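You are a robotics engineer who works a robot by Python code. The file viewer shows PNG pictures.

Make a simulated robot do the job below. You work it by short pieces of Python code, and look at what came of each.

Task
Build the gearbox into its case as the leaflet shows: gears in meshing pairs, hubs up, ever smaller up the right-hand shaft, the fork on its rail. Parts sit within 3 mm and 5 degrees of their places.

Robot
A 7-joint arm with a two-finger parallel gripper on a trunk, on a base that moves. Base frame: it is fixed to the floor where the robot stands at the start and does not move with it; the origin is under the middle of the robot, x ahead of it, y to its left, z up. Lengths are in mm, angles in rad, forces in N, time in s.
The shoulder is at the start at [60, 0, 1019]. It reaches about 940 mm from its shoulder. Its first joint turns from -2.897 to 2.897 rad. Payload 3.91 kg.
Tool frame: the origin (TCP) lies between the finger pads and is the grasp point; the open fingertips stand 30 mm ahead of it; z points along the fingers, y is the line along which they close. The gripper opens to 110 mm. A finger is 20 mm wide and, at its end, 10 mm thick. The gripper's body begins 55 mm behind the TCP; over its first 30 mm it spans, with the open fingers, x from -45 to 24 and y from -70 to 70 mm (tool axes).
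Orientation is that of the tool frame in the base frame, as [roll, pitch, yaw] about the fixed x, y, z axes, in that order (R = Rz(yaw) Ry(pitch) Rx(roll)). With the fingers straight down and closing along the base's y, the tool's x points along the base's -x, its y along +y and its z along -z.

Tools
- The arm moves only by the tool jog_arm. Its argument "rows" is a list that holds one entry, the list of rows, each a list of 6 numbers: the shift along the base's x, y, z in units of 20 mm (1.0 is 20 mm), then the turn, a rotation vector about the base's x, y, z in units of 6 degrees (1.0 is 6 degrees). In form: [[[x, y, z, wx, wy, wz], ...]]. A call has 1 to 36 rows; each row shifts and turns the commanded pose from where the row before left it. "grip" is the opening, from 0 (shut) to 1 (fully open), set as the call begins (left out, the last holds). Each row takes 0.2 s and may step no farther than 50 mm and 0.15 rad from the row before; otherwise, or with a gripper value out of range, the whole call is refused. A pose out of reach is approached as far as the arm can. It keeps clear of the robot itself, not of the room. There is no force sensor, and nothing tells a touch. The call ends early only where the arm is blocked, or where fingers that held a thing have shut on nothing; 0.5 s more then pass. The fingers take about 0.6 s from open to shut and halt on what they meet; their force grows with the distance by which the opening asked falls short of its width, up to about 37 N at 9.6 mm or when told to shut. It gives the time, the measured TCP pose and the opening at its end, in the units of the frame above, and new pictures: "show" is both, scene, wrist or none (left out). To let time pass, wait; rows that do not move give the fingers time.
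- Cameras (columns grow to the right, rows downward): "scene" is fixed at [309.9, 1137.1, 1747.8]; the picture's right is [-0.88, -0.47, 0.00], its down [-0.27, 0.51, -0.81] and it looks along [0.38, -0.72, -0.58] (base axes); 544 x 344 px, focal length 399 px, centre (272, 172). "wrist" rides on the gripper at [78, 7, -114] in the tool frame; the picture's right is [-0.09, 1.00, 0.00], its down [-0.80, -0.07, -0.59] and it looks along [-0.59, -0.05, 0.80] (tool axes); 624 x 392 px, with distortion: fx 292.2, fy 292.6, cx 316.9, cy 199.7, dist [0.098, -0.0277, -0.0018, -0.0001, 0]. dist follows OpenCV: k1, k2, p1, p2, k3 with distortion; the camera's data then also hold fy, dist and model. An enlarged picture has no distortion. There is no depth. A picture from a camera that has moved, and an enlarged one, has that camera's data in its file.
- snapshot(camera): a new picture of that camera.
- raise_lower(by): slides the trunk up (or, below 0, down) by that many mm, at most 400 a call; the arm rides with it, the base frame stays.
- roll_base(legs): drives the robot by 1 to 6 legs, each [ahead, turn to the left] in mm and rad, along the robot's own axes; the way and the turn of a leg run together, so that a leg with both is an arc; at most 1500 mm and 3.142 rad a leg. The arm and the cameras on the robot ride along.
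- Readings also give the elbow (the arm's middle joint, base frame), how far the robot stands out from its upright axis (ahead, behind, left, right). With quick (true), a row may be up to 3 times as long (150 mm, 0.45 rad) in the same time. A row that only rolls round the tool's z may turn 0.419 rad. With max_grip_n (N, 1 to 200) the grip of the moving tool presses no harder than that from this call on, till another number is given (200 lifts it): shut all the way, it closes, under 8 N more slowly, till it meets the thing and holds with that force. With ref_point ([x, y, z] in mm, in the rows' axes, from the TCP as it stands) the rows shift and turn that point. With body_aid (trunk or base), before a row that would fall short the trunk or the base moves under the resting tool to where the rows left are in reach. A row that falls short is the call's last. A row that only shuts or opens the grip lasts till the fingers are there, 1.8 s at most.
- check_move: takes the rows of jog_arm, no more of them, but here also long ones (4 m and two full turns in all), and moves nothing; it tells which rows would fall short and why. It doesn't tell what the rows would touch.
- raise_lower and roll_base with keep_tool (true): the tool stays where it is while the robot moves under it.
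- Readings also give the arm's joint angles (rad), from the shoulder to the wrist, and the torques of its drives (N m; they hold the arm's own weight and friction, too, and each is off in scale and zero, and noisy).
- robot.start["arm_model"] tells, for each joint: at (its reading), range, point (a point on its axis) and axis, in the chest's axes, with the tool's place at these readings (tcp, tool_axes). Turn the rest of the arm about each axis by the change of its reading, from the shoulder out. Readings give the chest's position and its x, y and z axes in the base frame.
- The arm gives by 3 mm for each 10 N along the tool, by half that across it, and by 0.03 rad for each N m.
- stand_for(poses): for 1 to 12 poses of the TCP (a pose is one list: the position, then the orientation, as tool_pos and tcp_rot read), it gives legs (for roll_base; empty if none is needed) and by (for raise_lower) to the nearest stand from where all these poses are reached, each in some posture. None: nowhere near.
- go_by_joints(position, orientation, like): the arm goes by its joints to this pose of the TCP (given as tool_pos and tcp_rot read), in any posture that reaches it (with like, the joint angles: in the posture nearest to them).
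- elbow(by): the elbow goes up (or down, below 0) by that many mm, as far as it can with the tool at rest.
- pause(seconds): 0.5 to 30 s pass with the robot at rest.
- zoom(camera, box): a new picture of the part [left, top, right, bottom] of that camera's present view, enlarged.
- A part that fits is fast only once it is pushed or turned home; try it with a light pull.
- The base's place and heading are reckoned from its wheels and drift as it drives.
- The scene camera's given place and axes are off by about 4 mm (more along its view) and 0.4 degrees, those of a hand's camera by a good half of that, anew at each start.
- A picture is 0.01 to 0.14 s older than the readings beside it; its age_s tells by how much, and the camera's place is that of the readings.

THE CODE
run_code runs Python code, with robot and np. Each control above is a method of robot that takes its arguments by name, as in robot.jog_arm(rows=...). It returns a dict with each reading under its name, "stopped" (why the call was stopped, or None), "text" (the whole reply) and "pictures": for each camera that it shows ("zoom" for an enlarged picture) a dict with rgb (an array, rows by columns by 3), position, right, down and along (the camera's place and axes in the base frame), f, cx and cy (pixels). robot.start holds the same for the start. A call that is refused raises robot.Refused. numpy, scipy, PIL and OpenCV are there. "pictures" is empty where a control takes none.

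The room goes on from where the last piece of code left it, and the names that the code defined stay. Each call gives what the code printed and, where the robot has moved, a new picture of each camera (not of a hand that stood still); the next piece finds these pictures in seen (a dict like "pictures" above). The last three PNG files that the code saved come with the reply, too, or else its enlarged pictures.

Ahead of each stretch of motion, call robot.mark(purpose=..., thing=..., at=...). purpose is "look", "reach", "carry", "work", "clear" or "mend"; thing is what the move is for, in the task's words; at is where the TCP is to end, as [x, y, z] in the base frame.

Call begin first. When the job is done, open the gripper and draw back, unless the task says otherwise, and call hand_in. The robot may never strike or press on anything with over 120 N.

Request:
begin()

```text
The code runs in /workdir/runs/start0.
clock: 0.0
tool_pos: [139.6, -414.0, 1119.1]
tcp_rot: [3.141, 0.001, 3.141]
width: 110.0
joint angles: [1.414, 0.101, 0.033, 1.775, -0.003, 1.265, -1.379]
joint torques: [-0.08, -11.33, -0.12, -7.0, -0.04, 0.04, 0.02]
elbow: [75.8, -76.7, 1392.4]
trunk travel left (down, up): [-464.0, 146.0]
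robot x, y, heading: [2.6, -0.3, -0.003]
stands out: [250.0, 250.0, 258.0, 484.0]
chest position: [0.7, 0.5, 1018.7]
chest axes: [[1.0, 0.0, 0.0], [0.0, 1.0, 0.0], [0.0, 0.0, 1.0]]
at 0 s; pictures: scene, wrist
```

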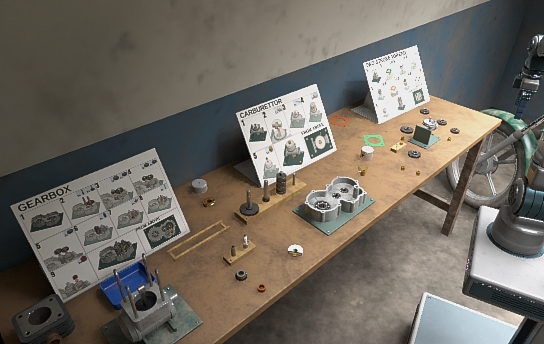

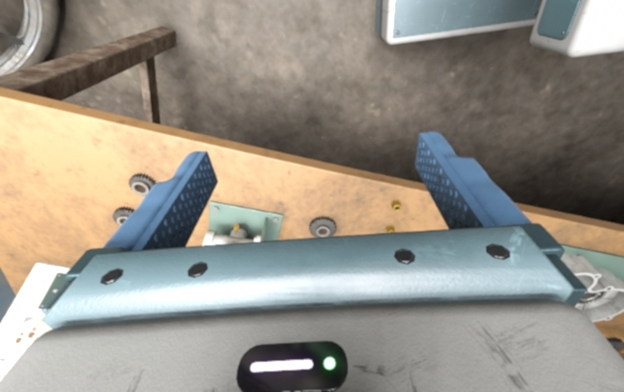

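```python
from PIL import Image
print(robot.start.keys())
print(robot.start['arm_model'])
def Z(cam,box,name):
    r=robot.zoom(camera=cam,box=box)
    p=r['pictures']['zoom']
    Image.fromarray(p['rgb']).save(name+'.png')
    print(name,p['rgb'].shape,{k:v for k,v in p.items() if k!='rgb'})
    return p
a=Z('scene',[0,140,200,310],'leaf')
b=Z('scene',[160,150,400,310],'mid')
c=Z('scene',[330,90,490,200],'right')
```

```text
dict_keys(['stopped', 'text', 'clock', 'tool_pos', 'tcp_rot', 'width', 'joint angles', 'joint torques', 'elbow', 'trunk travel left (down, up)', 'robot x, y, heading', 'stands out', 'chest position', 'chest axes', 'pictures', 'arm_model'])
{'at': [1.41284, 0.10088, 0.03299, 1.77465, -0.00367, 1.26624, -1.37864], 'range': [[-2.86234, 2.86234], [-1.46608, 2.05949], [-2.56563, 2.56563], [0.03491, 2.56563], [-2.86234, 2.86234], [-2.00713, 2.00713], [-3.00197, 3.00197]], 'point': [[60.0, 0.0, -159.9], [60.0, 0.0, 0.1], [61.8, -11.3, 113.5], [73.2, -74.7, 374.3], [95.6, -190.7, 376.8], [138.9, -413.6, 305.4], [138.9, -413.6, 235.4]], 'axis': [[0.0, 0.0, -1.0], [0.9876, 0.1573, 0.0], [0.0159, -0.0994, 0.9949], [0.9818, 0.1896, 0.0033], [0.1819, -0.9365, -0.2999], [0.9816, 0.1907, -0.0002], [-0.0002, 0.0, -1.0]], 'slides': [False, False, False, False, False, False, False], 'tcp': [138.8, -413.6, 100.4], 'tool_axes': [[-1.0, 0.0002, 0.0002], [0.0002, 1.0, 0.0], [-0.0002, 0.0, -1.0]]}
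leaf (344, 544, 3) {'position': array([ 309.9, 1137.1, 1747.8]), 'right': array([-0.8824, -0.4705,  0.    ]), 'down': array([-0.2737,  0.5133, -0.8134]), 'along': array([ 0.3827, -0.7178, -0.5817]), 'f': 806.9, 'cx': 550.4, 'cy': 64.8, 'age_s': 0.08}
mid (344, 544, 3) {'position': array([ 309.9, 1137.1, 1747.8]), 'right': array([-0.8824, -0.4705,  0.    ]), 'down': array([-0.2737,  0.5133, -0.8134]), 'along': array([ 0.3827, -0.7178, -0.5817]), 'f': 857.3, 'cx': 254.8, 'cy': 47.3, 'age_s': 0.08}
right (344, 544, 3) {'position': array([ 309.9, 1137.1, 1747.8]), 'right': array([-0.8824, -0.4705,  0.    ]), 'down': array([-0.2737,  0.5133, -0.8134]), 'along': array([ 0.3827, -0.7178, -0.5817]), 'f': 1247.0, 'cx': -159.6, 'cy': 256.4, 'age_s': 0.08}
at 0 s; pictures: leaf.png, mid.png, right.png
```

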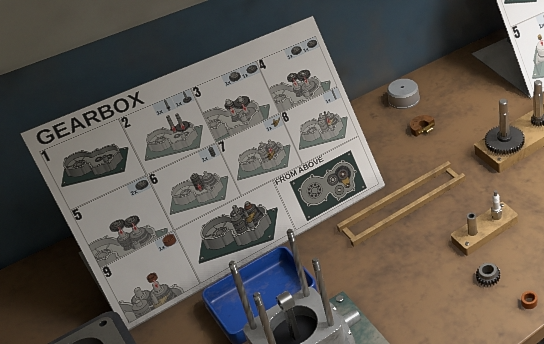

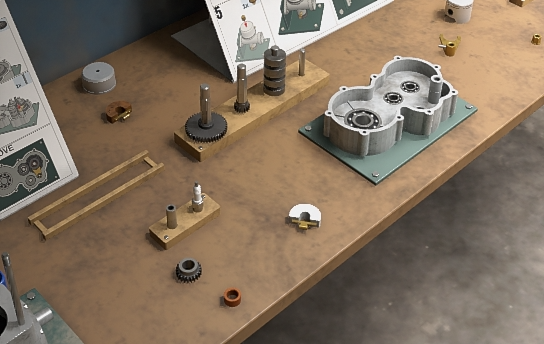

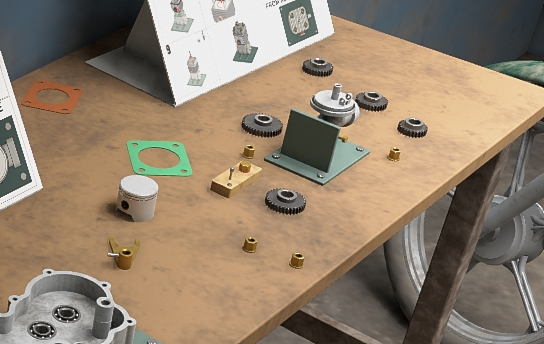

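```python
import cv2
def ZZ(cam,box):
    return robot.zoom(camera=cam,box=box)['pictures']['zoom']
def mosaic(box,scale=6,cam='scene'):
    l,t,r,b=box
    W,H=int((r-l)*scale),int((b-t)*scale)
    out=np.zeros((H,W,3),np.float32);wt=np.zeros((H,W),np.float32)
    w,h=544/scale,344/scale
    nx=max(1,int(np.ceil((r-l)/(w*0.9))));ny=max(1,int(np.ceil((b-t)/(h*0.9))))
    xs=np.linspace(l,max(l,r-w),nx);ys=np.linspace(t,max(t,b-h),ny)
    f0=robot.start['pictures']['scene']['f'];cx0=robot.start['pictures']['scene']['cx'];cy0=robot.start['pictures']['scene']['cy']
    F=f0*scale;CX=(cx0-l)*scale;CY=(cy0-t)*scale
    for x in xs:
        for y in ys:
            x=min(x,544-w);y=min(y,344-h)
            p=ZZ(cam,[float(x),float(y),float(x+w),float(y+h)])
            s=F/p['f']
            M=np.array([[s,0,CX-s*p['cx']+0.5*s-0.5],[0,s,CY-s*p['cy']+0.5*s-0.5]])
            out+=cv2.warpAffine(p['rgb'].astype(np.float32),M,(W,H))
            wt+=cv2.warpAffine(np.ones(p['rgb'].shape[:2],np.float32),M,(W,H))
    out=(out/np.maximum(wt,1e-3)[...,None]).clip(0,255).astype(np.uint8)
    q=dict(p);q.update(rgb=out,f=F,cx=CX,cy=CY)
    return q
print({k:v for k,v in robot.start['pictures']['scene'].items() if k!='rgb'})
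print({k:v for k,v in robot.start['pictures']['wrist'].items() if k!='rgb'})
leaf=mosaic([0,140,200,310])
Image.fromarray(leaf['rgb']).save('leaf.png')
```

```text
{'position': array([ 309.9, 1137.1, 1747.8]), 'right': array([-0.8824, -0.4705,  0.    ]), 'down': array([-0.2737,  0.5133, -0.8134]), 'along': array([ 0.3827, -0.7178, -0.5817]), 'f': 398.8, 'cx': 272.0, 'cy': 172.0, 'age_s': 0.08}
{'position': array([  61.6, -406.9, 1234. ]), 'right': array([8.760e-02, 9.962e-01, 8.000e-04]), 'down': array([ 0.8011, -0.071 ,  0.5943]), 'along': array([ 0.5921, -0.0514, -0.8042]), 'f': 292.2, 'cx': 316.9, 'cy': 199.7, 'fy': 292.6, 'dist': array([ 0.098 , -0.0277, -0.0018, -0.0001,  0.    ]), 'model': 'radial', 'age_s': 0.084}
at 0 s; pictures: leaf.png
```

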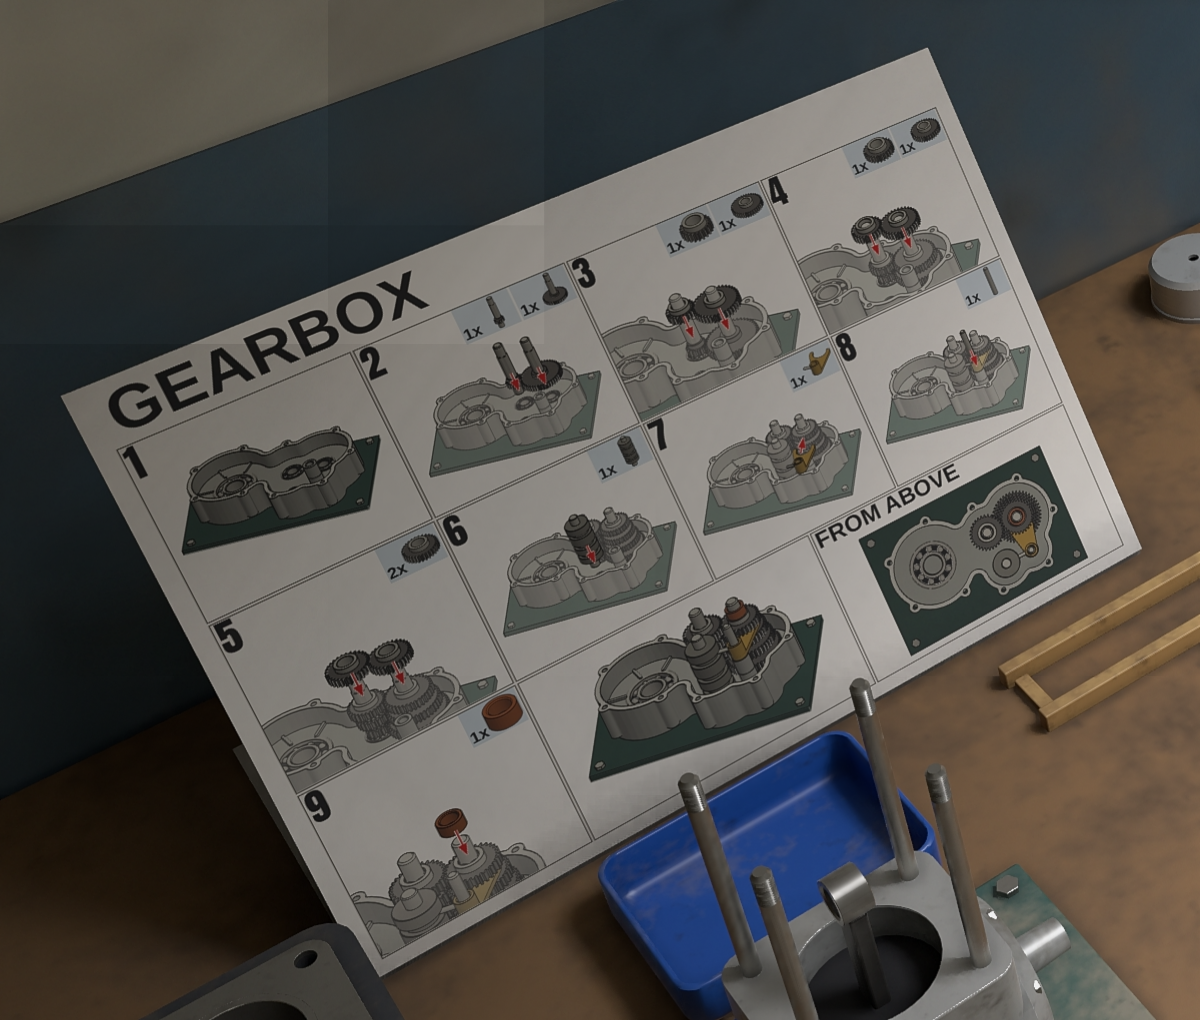

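```python
leaf=mosaic([0,140,200,310],scale=9)
src=np.float32([[62,396],[927,48],[1141,548],[380,975]])*1.5
W,H=2800,1900
M=cv2.getPerspectiveTransform(src,np.float32([[0,0],[W,0],[W,H],[0,H]]))
rect=cv2.warpPerspective(leaf['rgb'],M,(W,H),flags=cv2.INTER_CUBIC)
rect=(255*(rect/255.*1.45).clip(0,1)**0.8).astype(np.uint8)
Image.fromarray(rect[200:1350,0:1450]).save('a.png')
Image.fromarray(rect[200:1350,1380:]).save('b.png')
Image.fromarray(rect[1250:,700:]).save('c.png')
```

```text
at 0 s; pictures: a.png, b.png
```

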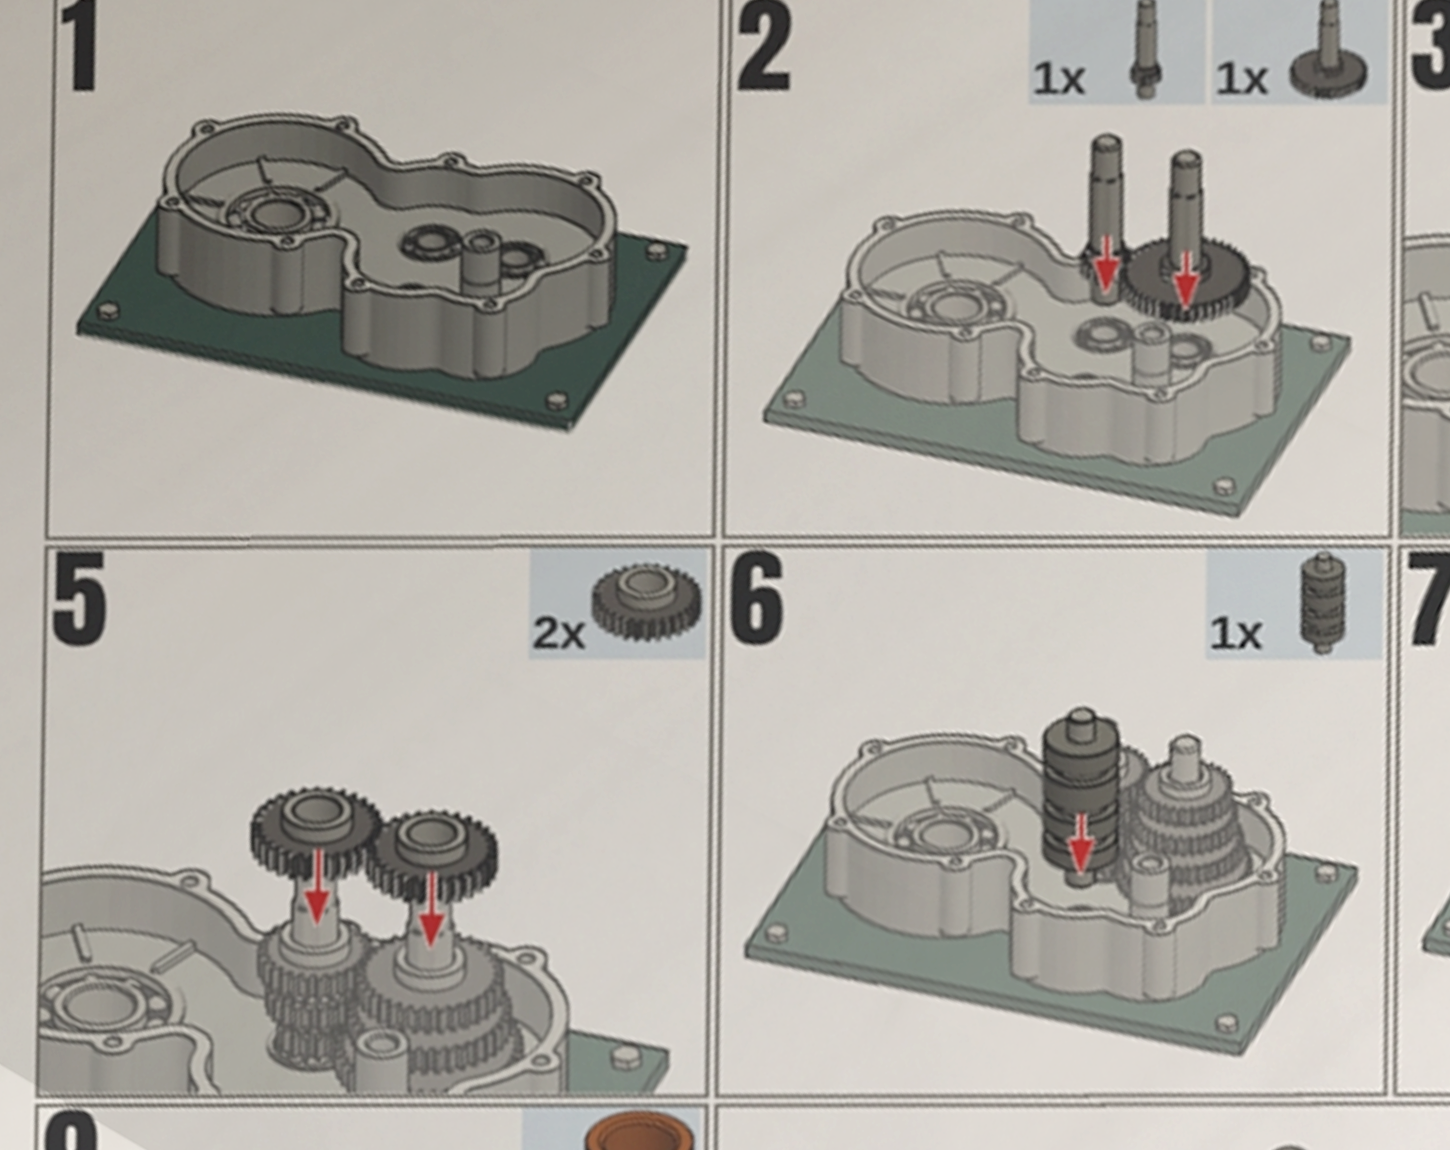

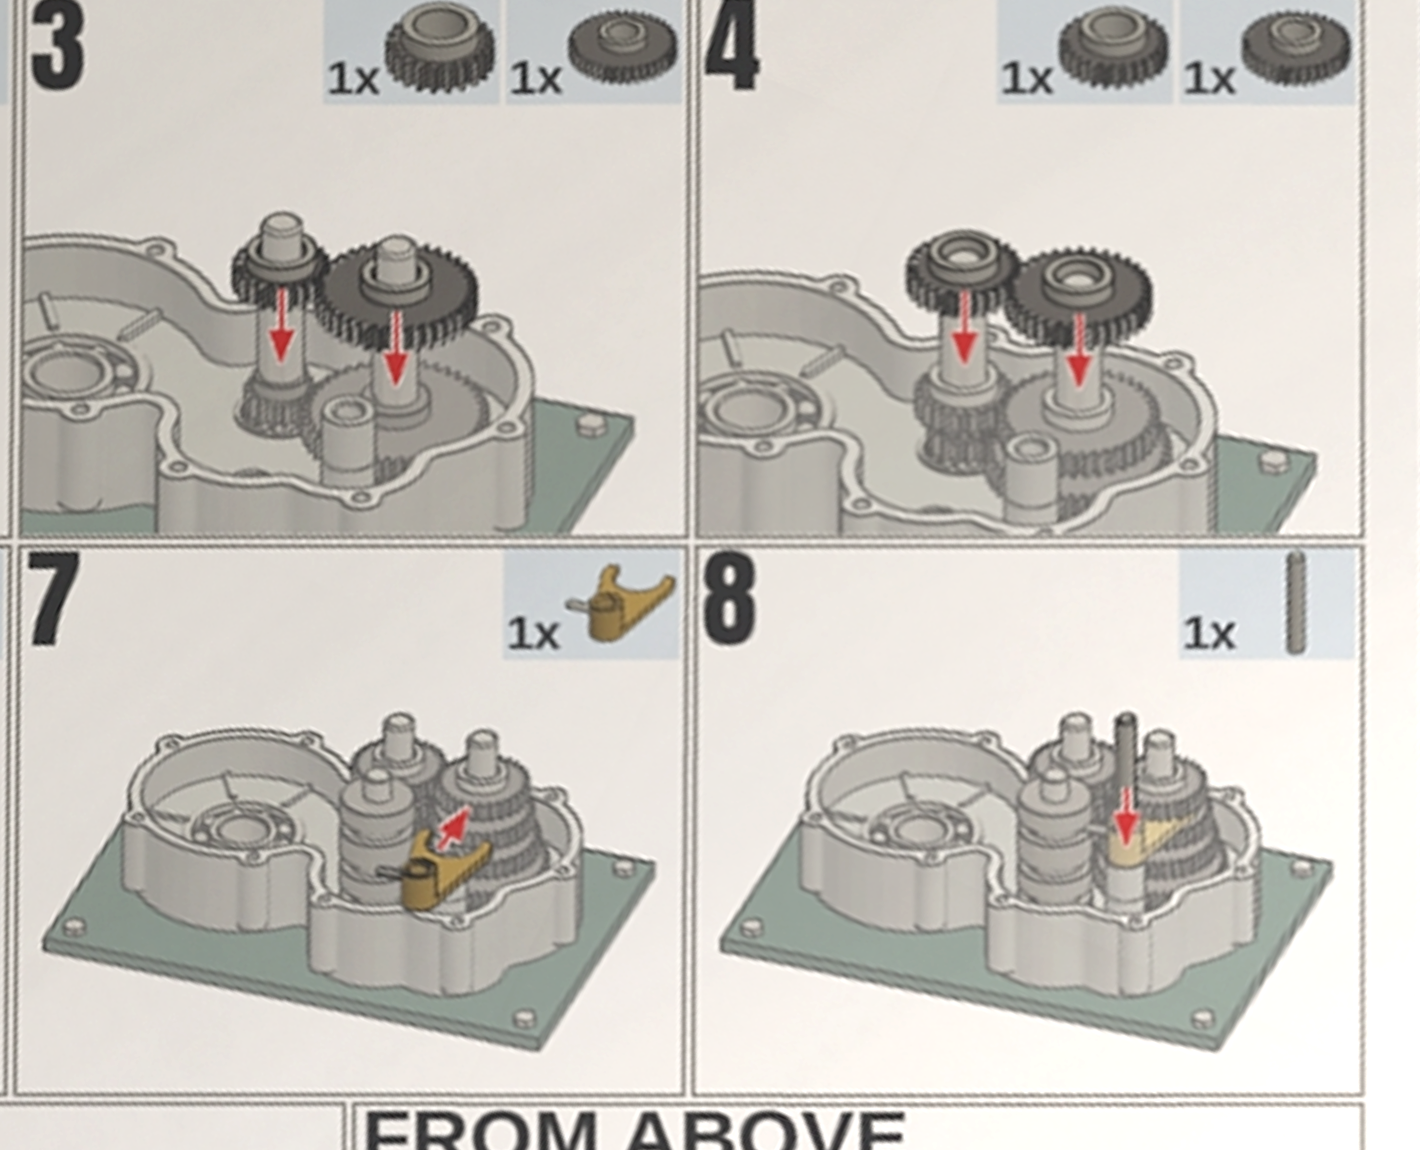

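```python
Image.fromarray(rect[1280:,0:1750]).save('a.png')
Image.fromarray(rect[1280:,1700:]).resize((1650,930),Image.BICUBIC).save('b.png')
mid=mosaic([200,150,390,310])
Image.fromarray(mid['rgb']).save('c.png')
```

```text
at 0 s; pictures: a.png, b.png, c.png
```

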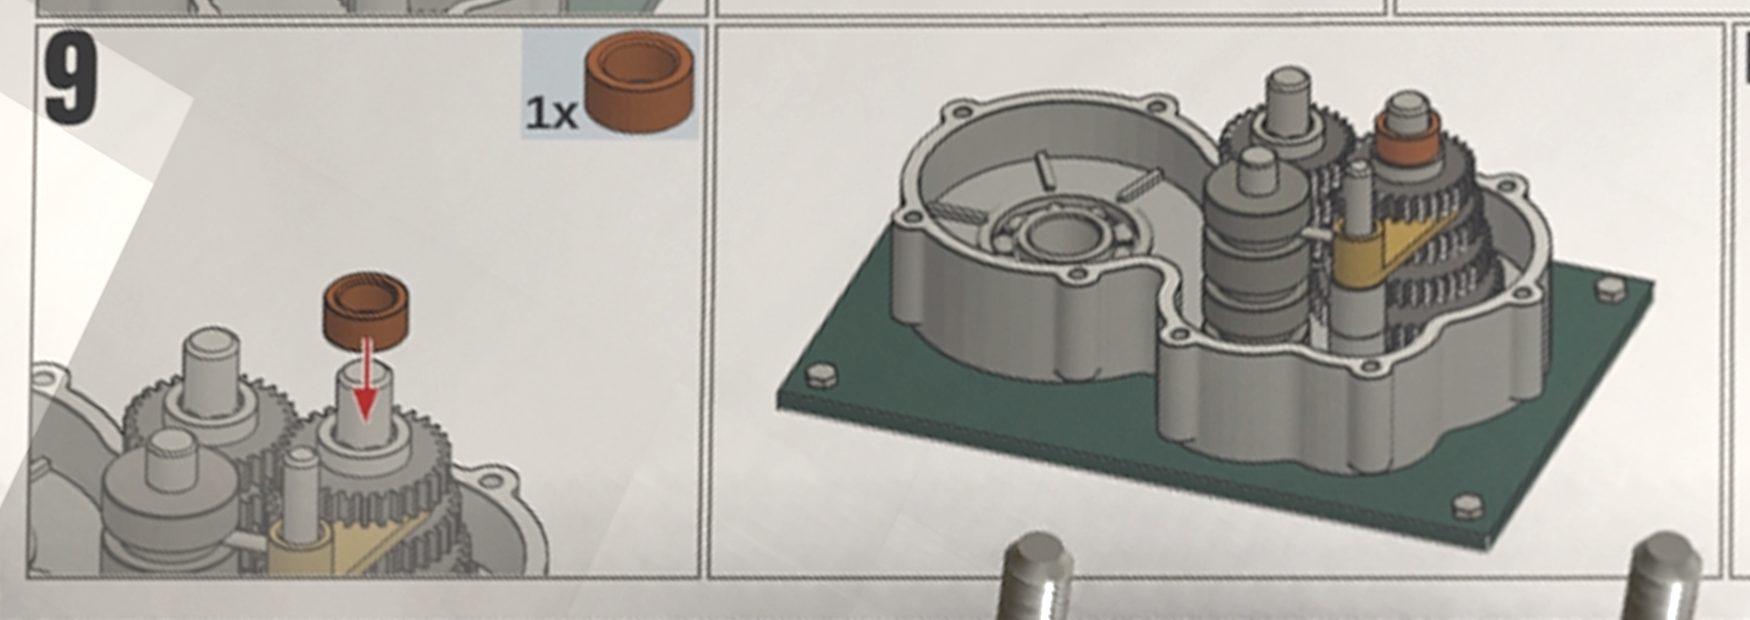

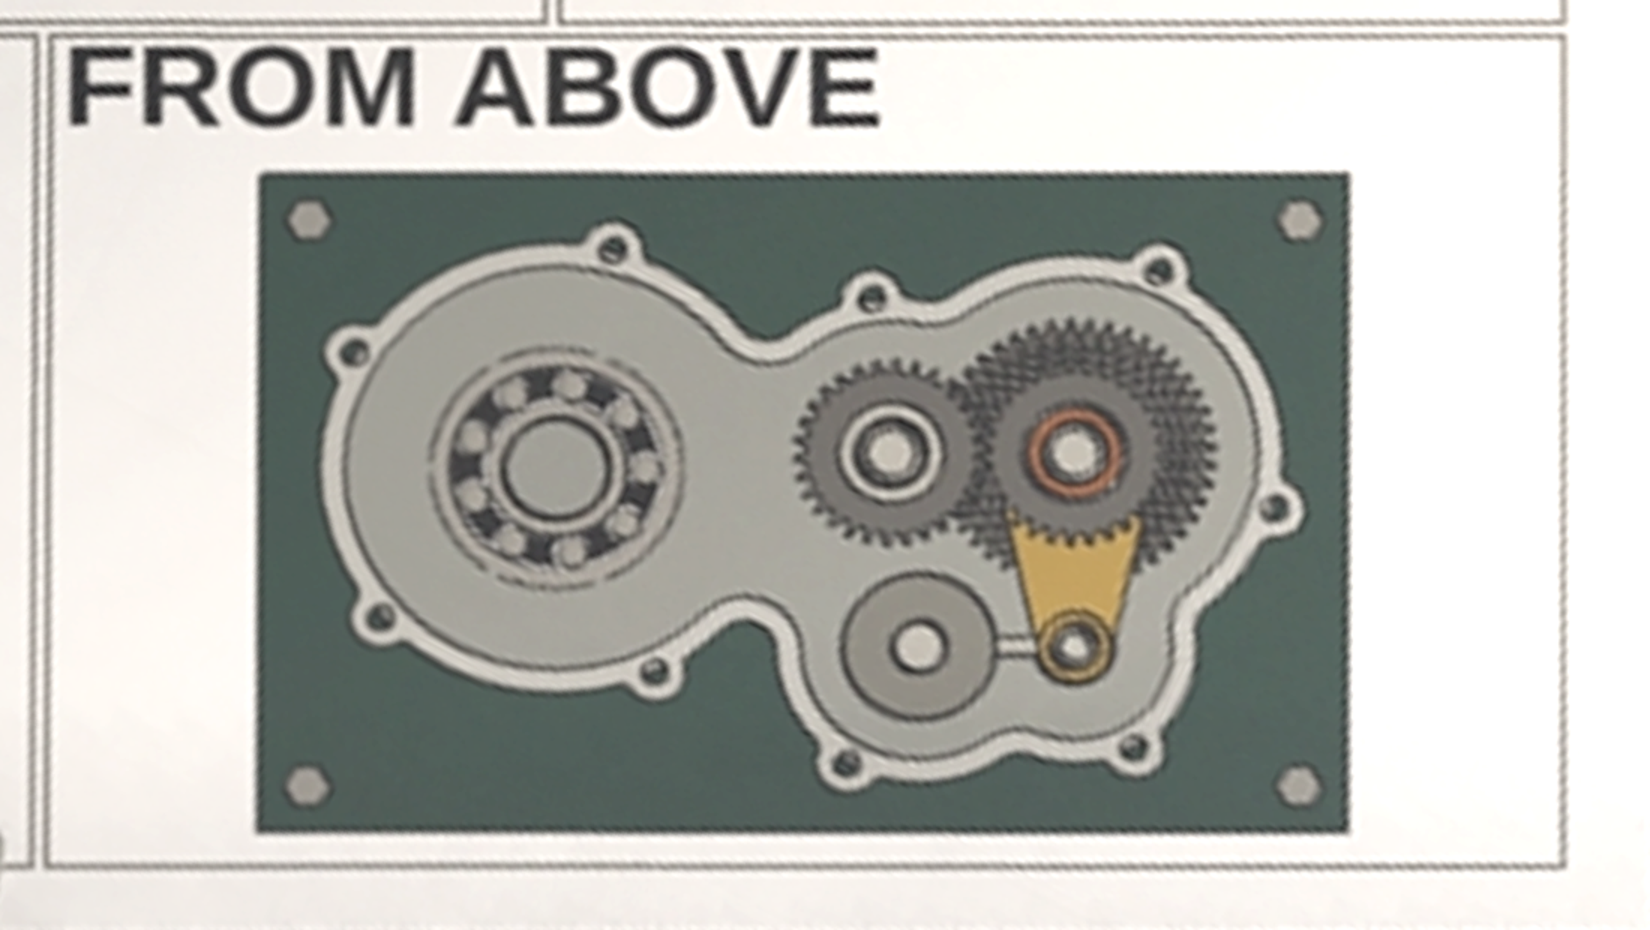

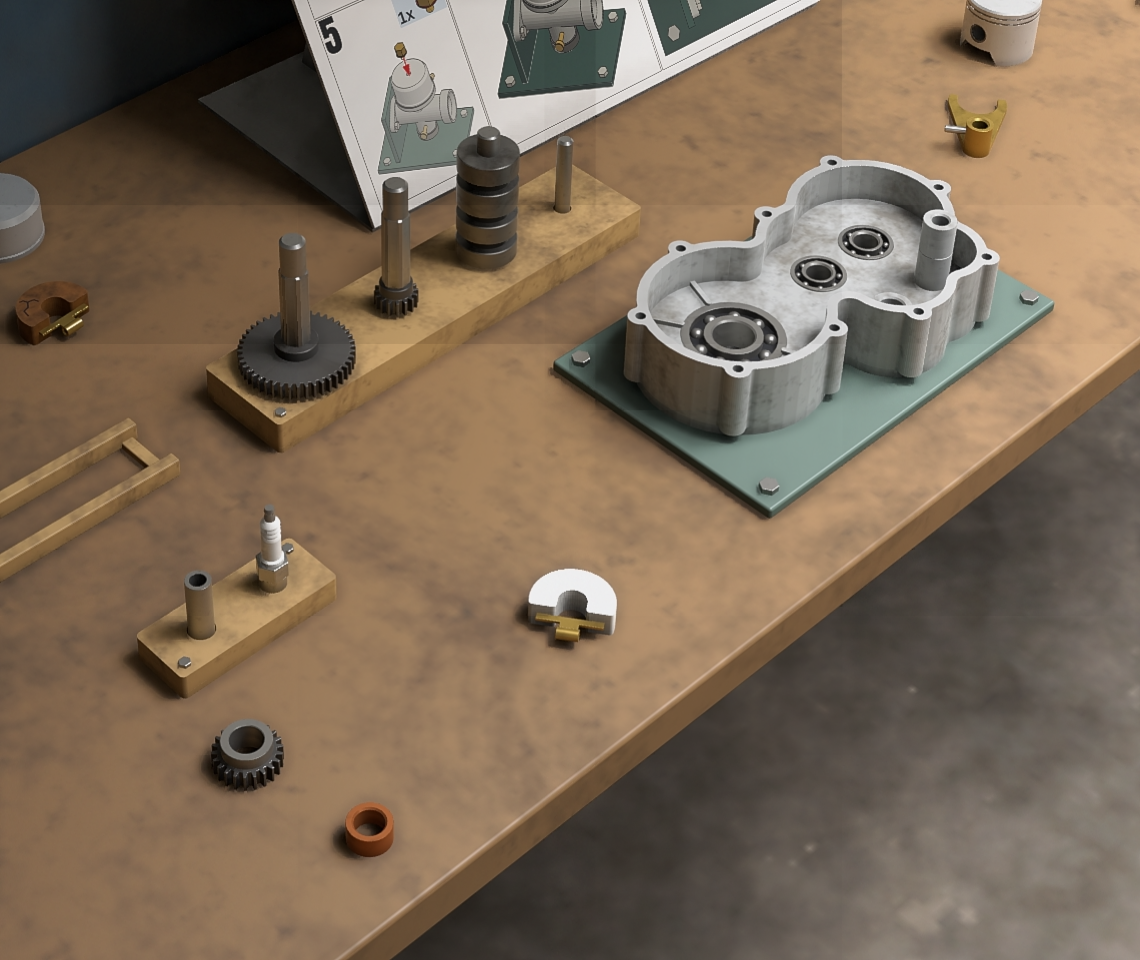

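```python
rt=mosaic([330,90,510,200])
Image.fromarray(rt['rgb']).save('a.png')
w1=ZZ('wrist',[80,130,300,268]);w2=ZZ('wrist',[270,150,450,263])
Image.fromarray(np.vstack([w1['rgb'],w2['rgb']])).save('b.png')
for p in (w1,w2):print({k:v for k,v in p.items() if k!='rgb'})
full=mosaic([0,0,544,344],scale=2.5)
Image.fromarray(full['rgb']).save('c.png')
```

```text
{'position': array([  61.6, -406.9, 1234. ]), 'right': array([8.760e-02, 9.962e-01, 8.000e-04]), 'down': array([ 0.8011, -0.071 ,  0.5943]), 'along': array([ 0.5921, -0.0514, -0.8042]), 'f': 828.4, 'cx': 655.8, 'cy': 195.9, 'age_s': 0.084}
{'position': array([  61.6, -406.9, 1234. ]), 'right': array([8.760e-02, 9.962e-01, 8.000e-04]), 'down': array([ 0.8011, -0.071 ,  0.5943]), 'along': array([ 0.5921, -0.0514, -0.8042]), 'f': 1011.3, 'cx': 166.7, 'cy': 170.6, 'age_s': 0.084}
at 0 s; pictures: a.png, b.png, c.png
```

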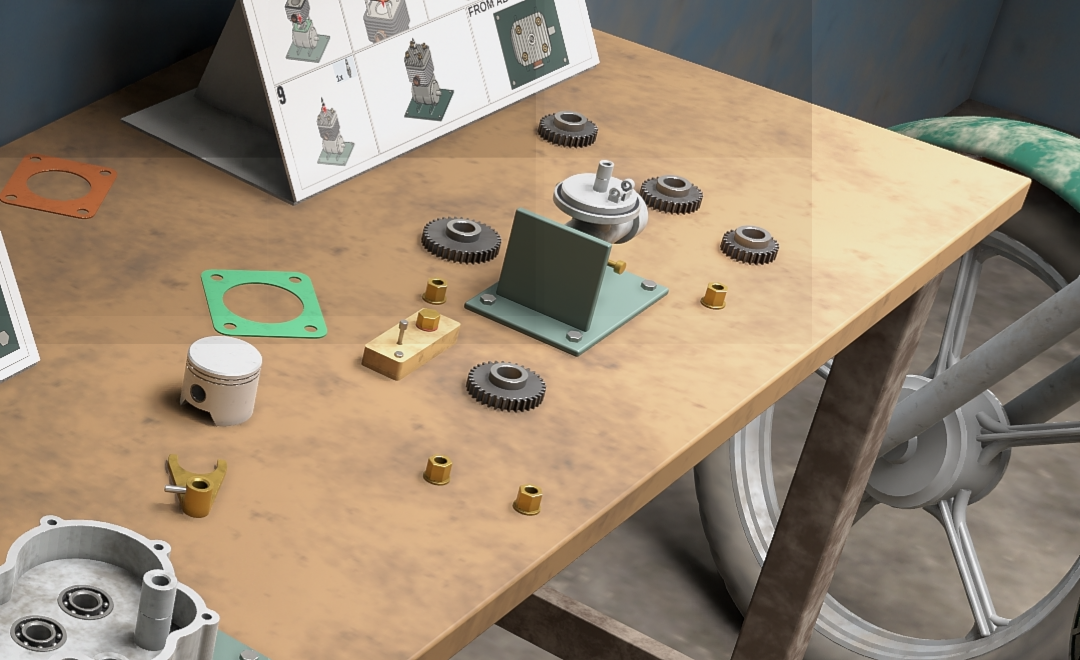

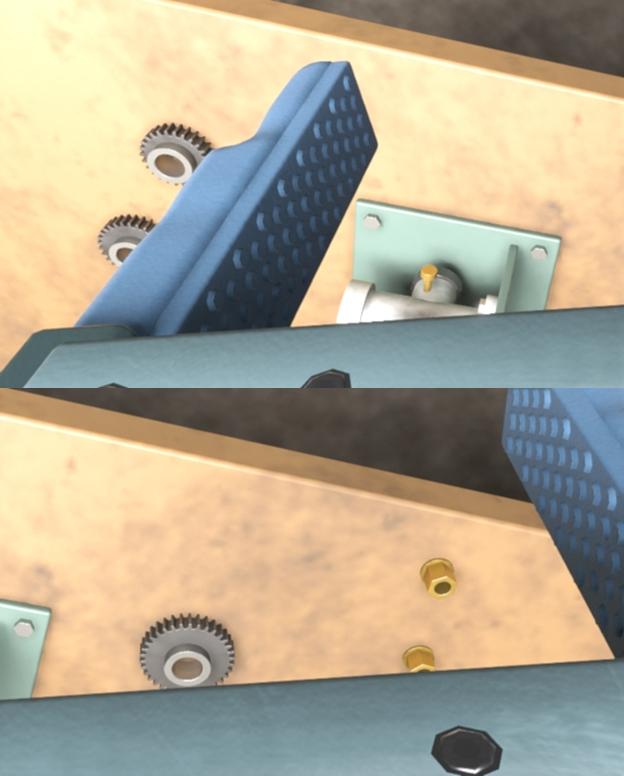

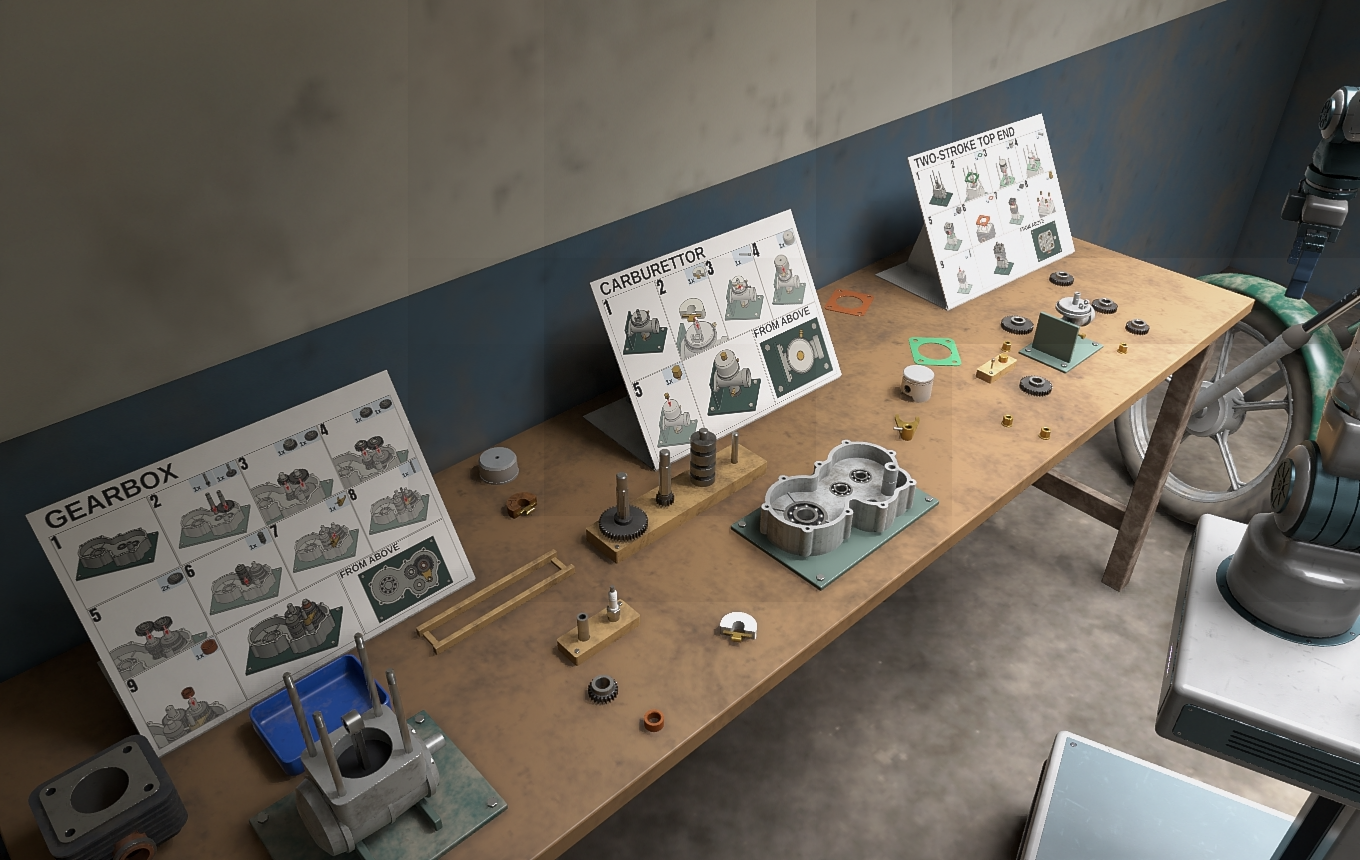

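```python
np.set_printoptions(precision=2,suppress=True,linewidth=150)
def ray(p,u,v):
    if 'dist' in p:
        K=np.array([[p['f'],0,p['cx']],[0,p.get('fy',p['f']),p['cy']],[0,0,1]])
        x,y=cv2.undistortPoints(np.array([[[u,v]]],float),K,np.array(p['dist']))[0,0]
    else: x,y=(u-p['cx'])/p['f'],(v-p['cy'])/p['f']
    d=x*np.array(p['right'])+y*np.array(p['down'])+np.array(p['along'])
    return np.array(p['position'],float),d/np.linalg.norm(d)
def onz(p,u,v,z):
    o,d=ray(p,u,v);return o+d*(z-o[2])/d[2]
def tri(*obs):
    A=np.zeros((3,3));b=np.zeros(3);rs=[ray(*o) for o in obs]
    for o,d in rs:
        P=np.eye(3)-np.outer(d,d);A+=P;b+=P@o
    X=np.linalg.solve(A,b)
    return X,[round(float(np.linalg.norm(np.cross(X-o,d))),2) for o,d in rs]
def proj(p,X):
    X=np.asarray(X,float)-p['position'];z=X@p['along']
    x,y=X@p['right']/z,X@p['down']/z
    if 'dist' in p:
        k1,k2,p1,p2,k3=p['dist'];r2=x*x+y*y;s=1+k1*r2+k2*r2*r2
        x,y=x*s+2*p1*x*y+p2*(r2+2*x*x),y*s+p1*(r2+2*y*y)+2*p2*x*y
    return np.stack([p['cx']+p['f']*x,p['cy']+p.get('fy',p['f'])*y],-1)
h=w1['rgb'].shape[0];print(w1['rgb'].shape,w2['rgb'].shape)
print(tri((rt,509,372),(w2,187,667-h)))
print(tri((rt,751,232),(w1,170,165)))
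print(tri((rt,531,491),(w2,443,587-h)))
print(tri((rt,575,335),(w1,539,253)))
print(tri((rt,650,285),(w1,372,222)))
```

```text
(388, 624, 3) (388, 624, 3)
(array([ 446.73, -429.54,  817.09]), [1.89, 1.89])
(array([ 322.01, -728.5 ,  816.15]), [2.07, 2.07])
(array([ 402.94, -290.69,  815.08]), [1.29, 1.29])
(array([ 415.87, -516.83,  810.08]), [1.34, 1.34])
(array([ 379.77, -620.76,  809.4 ]), [0.68, 0.68])
at 0 s; pictures: none, as the robot has not moved
```

```python
big=mosaic([150,80,520,344],scale=6)
def topdown(p,z,x0,x1,y0,y1,s,grid=100):
    # picture: up=+x, left=+y
    W=int((y1-y0)*s);H=int((x1-x0)*s)
    Y,X=np.meshgrid(y1-np.arange(W)/s,x1-np.arange(H)/s)
    uv=proj(p,np.stack([X,Y,np.full_like(X,z)],-1)).astype(np.float32)
    im=cv2.remap(p['rgb'],uv[...,0]-0.5,uv[...,1]-0.5,cv2.INTER_CUBIC)
    if grid:
        for x in np.arange(np.ceil(x0/grid)*grid,x1,grid):
            r=int(round((x1-x)*s));cv2.line(im,(0,r),(W,r),(0,255,255),1);cv2.putText(im,str(int(x)),(2,r-2),0,0.4,(255,255,0))
        for y in np.arange(np.ceil(y0/grid)*grid,y1,grid):
            c=int(round((y1-y)*s));cv2.line(im,(c,0),(c,H),(0,255,255),1);cv2.putText(im,str(int(y)),(c+2,12),0,0.4,(255,255,0))
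    return im
Image.fromarray(topdown(big,800,150,1150,-1000,750,0.9)).save('a.png')
```

```text
at 0 s; pictures: a.png
```

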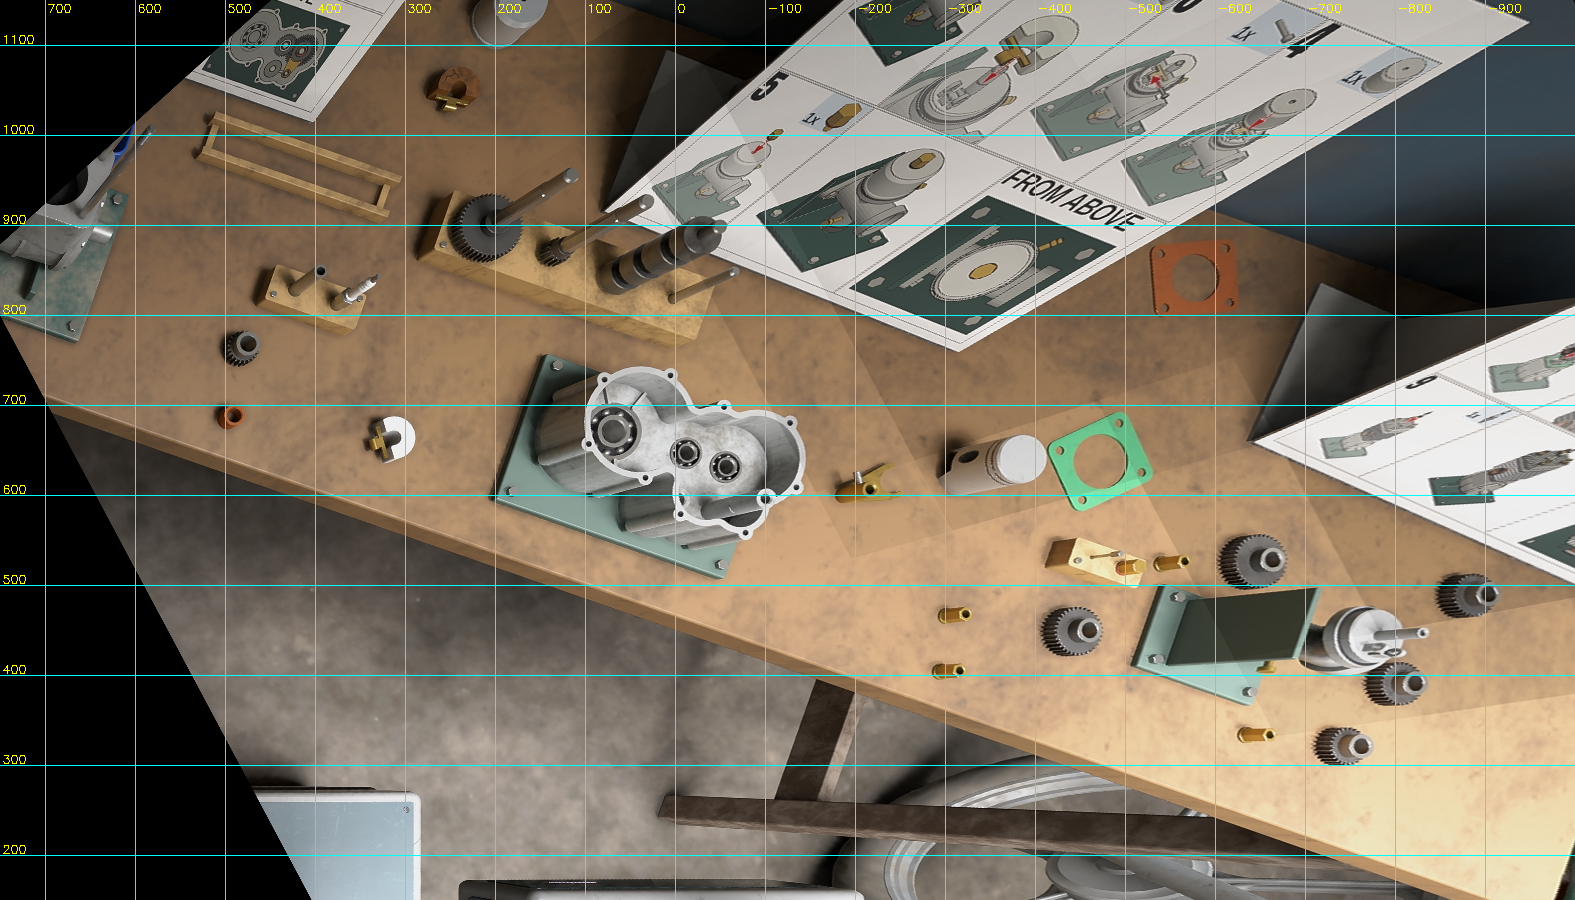

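```python
import time
t=time.time()
sc_case=ZZ('scene',[288,176,288+544/6,176+344/6]);print(time.time()-t)
sc_rack=ZZ('scene',[225,168,225+544/6,168+344/6])
def up(p,s,box=None):
    im=p['rgb']
    if box is None: box=[0,0,im.shape[1],im.shape[0]]
    l,t,r,b=[int(round(v)) for v in box];l=max(l,0);t=max(t,0)
    im=cv2.resize(im[t:b,l:r],None,fx=s,fy=s,interpolation=cv2.INTER_CUBIC if s>=1 else cv2.INTER_AREA)
    q=dict(p);q.update(rgb=im,f=p['f']*s,cx=(p['cx']-l)*s,cy=(p['cy']-t)*s)
    if 'fy' in p:q['fy']=p['fy']*s
    return q
def save(p,name):
    Image.fromarray(p['rgb'] if isinstance(p,dict) else p).save(name+'.png')
C3=up(sc_case,3);R3=up(sc_rack,3)
save(C3,'a');save(R3,'b')
for uv in [(1203,514),(1163,690),(1157,735)]:
    print([onz(full,*uv,z) for z in (700,750,800,850)])
print(onz(full,1060,733,200),onz(full,1060,733,300),onz(full,1118,590,0))
print(onz(full,1254,298,800),onz(full,530,858,800))
```

```text
0.6640808582305908
[array([ 143.53, -347.61,  700.  ]), array([ 151.47, -276.76,  750.  ]), array([ 159.41, -205.91,  800.  ]), array([ 167.35, -135.07,  850.  ])]
[array([156.58,  65.47, 700.  ]), array([163.89, 116.61, 750.  ]), array([171.21, 167.74, 800.  ]), array([178.53, 218.88, 850.  ])]
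[array([154.47, 145.64, 700.  ]), array([161.89, 192.95, 750.  ]), array([169.3 , 240.26, 800.  ]), array([176.72, 287.57, 850.  ])]
[ 241.18 -246.8   200.  ] [ 245.62 -157.39  300.  ] [ 189.96 -929.44    0.  ]
[ 131.77 -975.7   800.  ] [715.09 702.69 800.  ]
at 0 s; pictures: a.png, b.png
```

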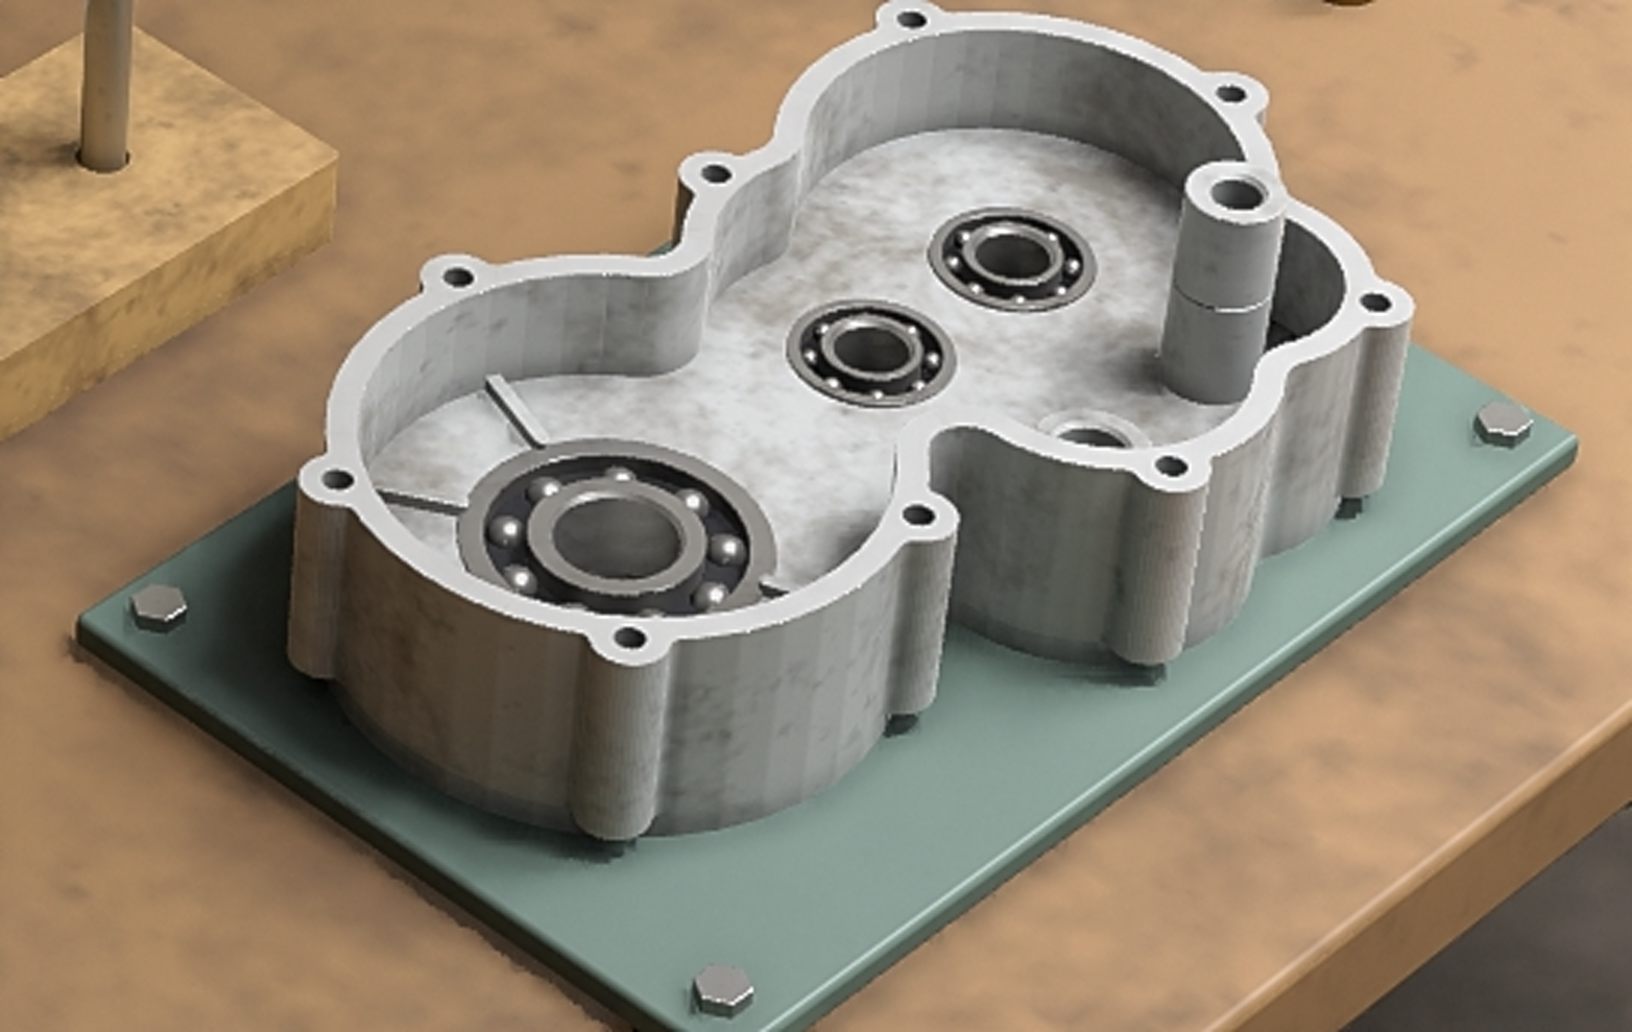

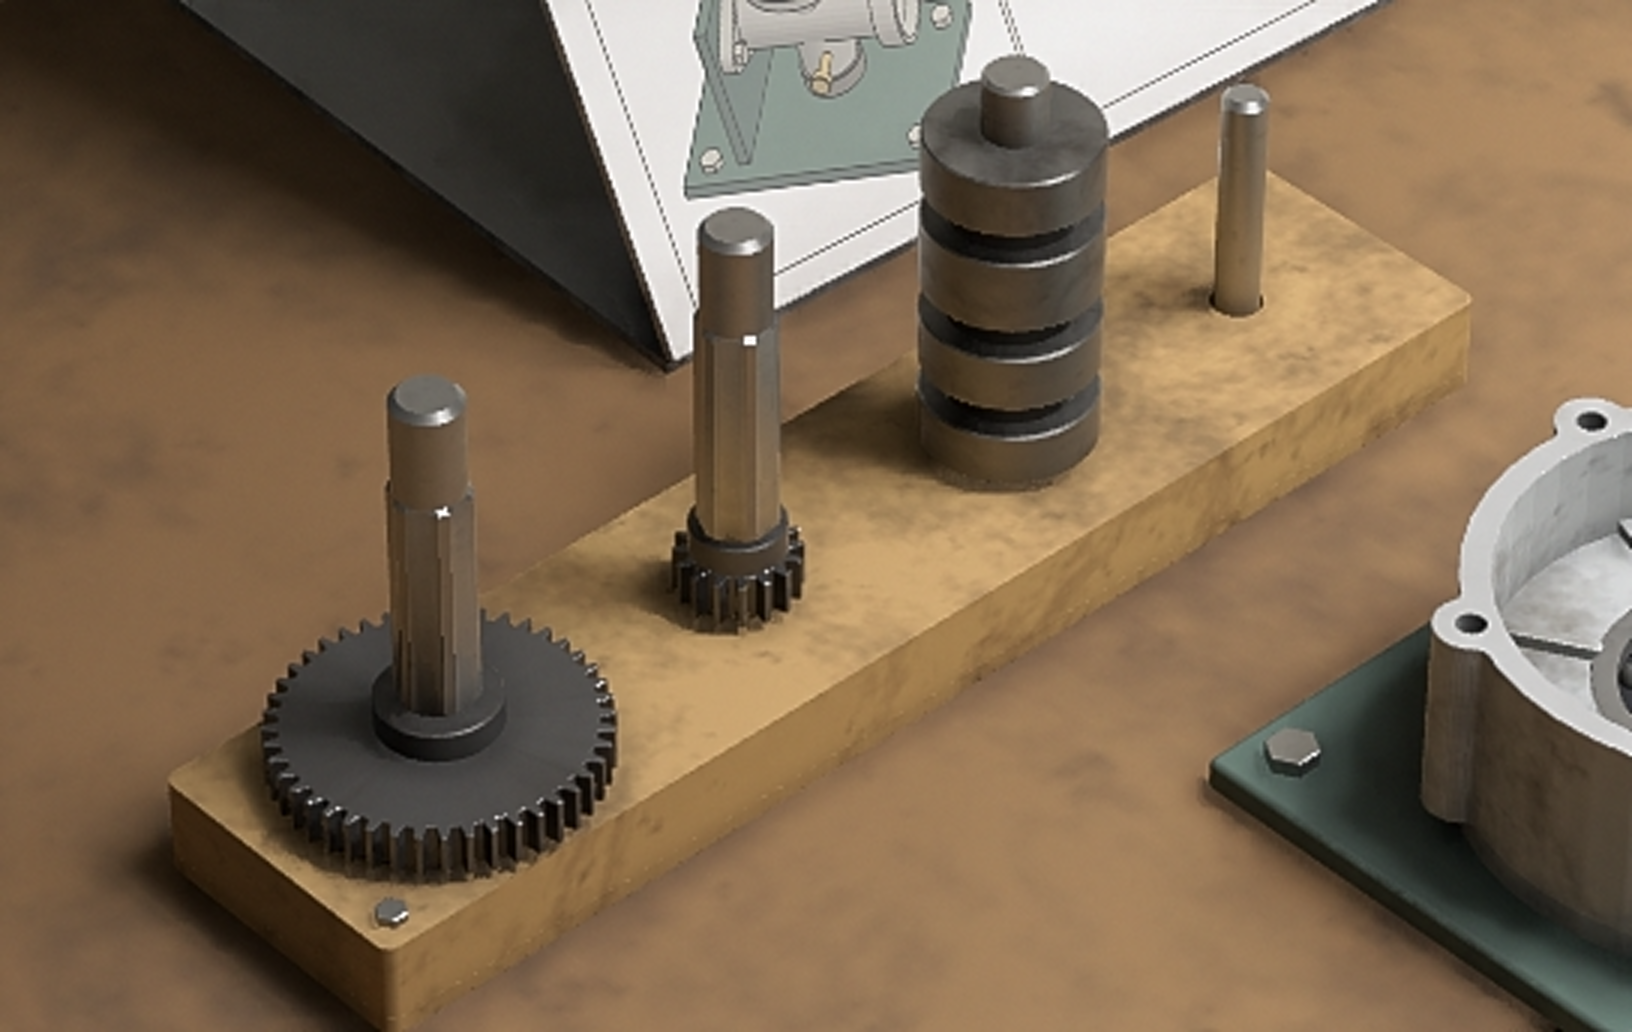

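```python
th=-np.arctan2(715.09-131.77,702.69+975.7);print(np.degrees(th))
N=np.array([np.cos(th),np.sin(th),0]);U=np.array([-np.sin(th),np.cos(th),0]);EZ=np.array([0,0,1.])
def nu(X):return np.array([X@N,X@U,X[2]])
def height(p,uv,XY):
    o,d=ray(p,*uv);t=((np.array(XY[:2])-o[:2])@d[:2])/(d[:2]@d[:2]);return o+t*d
b=onz(R3,1467,381,800);t_=height(R3,(1470,300),b);print('rack top',t_,'edge n',nu(onz(full,530,858,800)))
zr=t_[2]
b=onz(R3,1238,303,zr);print('rail',b,nu(b),height(R3,(1245,96),b))
b=onz(R3,1009,432,zr);print('drum',b,nu(b),height(R3,(1016,75),b),height(R3,(1015,131),b))
b=onz(R3,738,588,zr);print('in',b,nu(b),height(R3,(736,226),b),height(R3,(738,550),b),height(R3,(738,522),b))
b=onz(R3,443,762,zr);print('out',b,nu(b),height(R3,(427,396),b),height(R3,(440,722),b),height(R3,(439,697),b))
b=onz(C3,80,650,800);t_=height(C3,(80,620),b);print('plate',t_)
b=onz(C3,760,820,t_[2]);t_=height(C3,(775,623),b);print('rim',t_);zrim=t_[2]
b=onz(C3,990,30,zrim);t_=height(C3,(982,128),b);print('floor',t_);zf=t_[2]
for k,uv in dict(i=(872,350),o=(1013,257),d=(1090,438),b=(1210,368)).items():
    X=onz(C3,*uv,zf);print(k,X,nu(X))
print(height(C3,(1235,190),X))
fk=up(ZZ('scene',[345,158,345+34.8,158+22]),2);save(fk,'a')
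```

```text
-19.164760064835576
rack top [763.01   5.31 821.79] edge n [444.78 898.5  800.  ]
rail [806.05  29.45 821.79] [751.71 292.43 821.79] [806.3   29.56 875.94]
drum [828.97  91.54 821.79] [752.98 358.61 821.79] [828.8   91.46 912.81] [828.81  91.46 898.97]
in [854.24 162.28 821.79] [753.62 433.72 821.79] [853.88 162.08 912.9 ] [854.16 162.24 831.68] [854.11 162.21 838.91]
out [879.56 236.04 821.79] [753.33 511.7  821.79] [879.6  236.06 912.73] [879.77 236.17 832.09] [879.76 236.16 838.47]
plate [752.85 151.05 807.87]
rim [613.85 142.52 857.56]
floor [641.64 -55.28 832.01]
i [635.74  26.   832.01] [591.97 233.26 832.01]
o [620.88 -16.46 832.01] [591.88 188.28 832.01]
d [587.45  31.87 832.01] [544.43 222.96 832.01]
b [573.41  -0.69 832.01] [541.86 187.59 832.01]
[573.94  -0.57 877.31]
at 0 s; pictures: a.png
```

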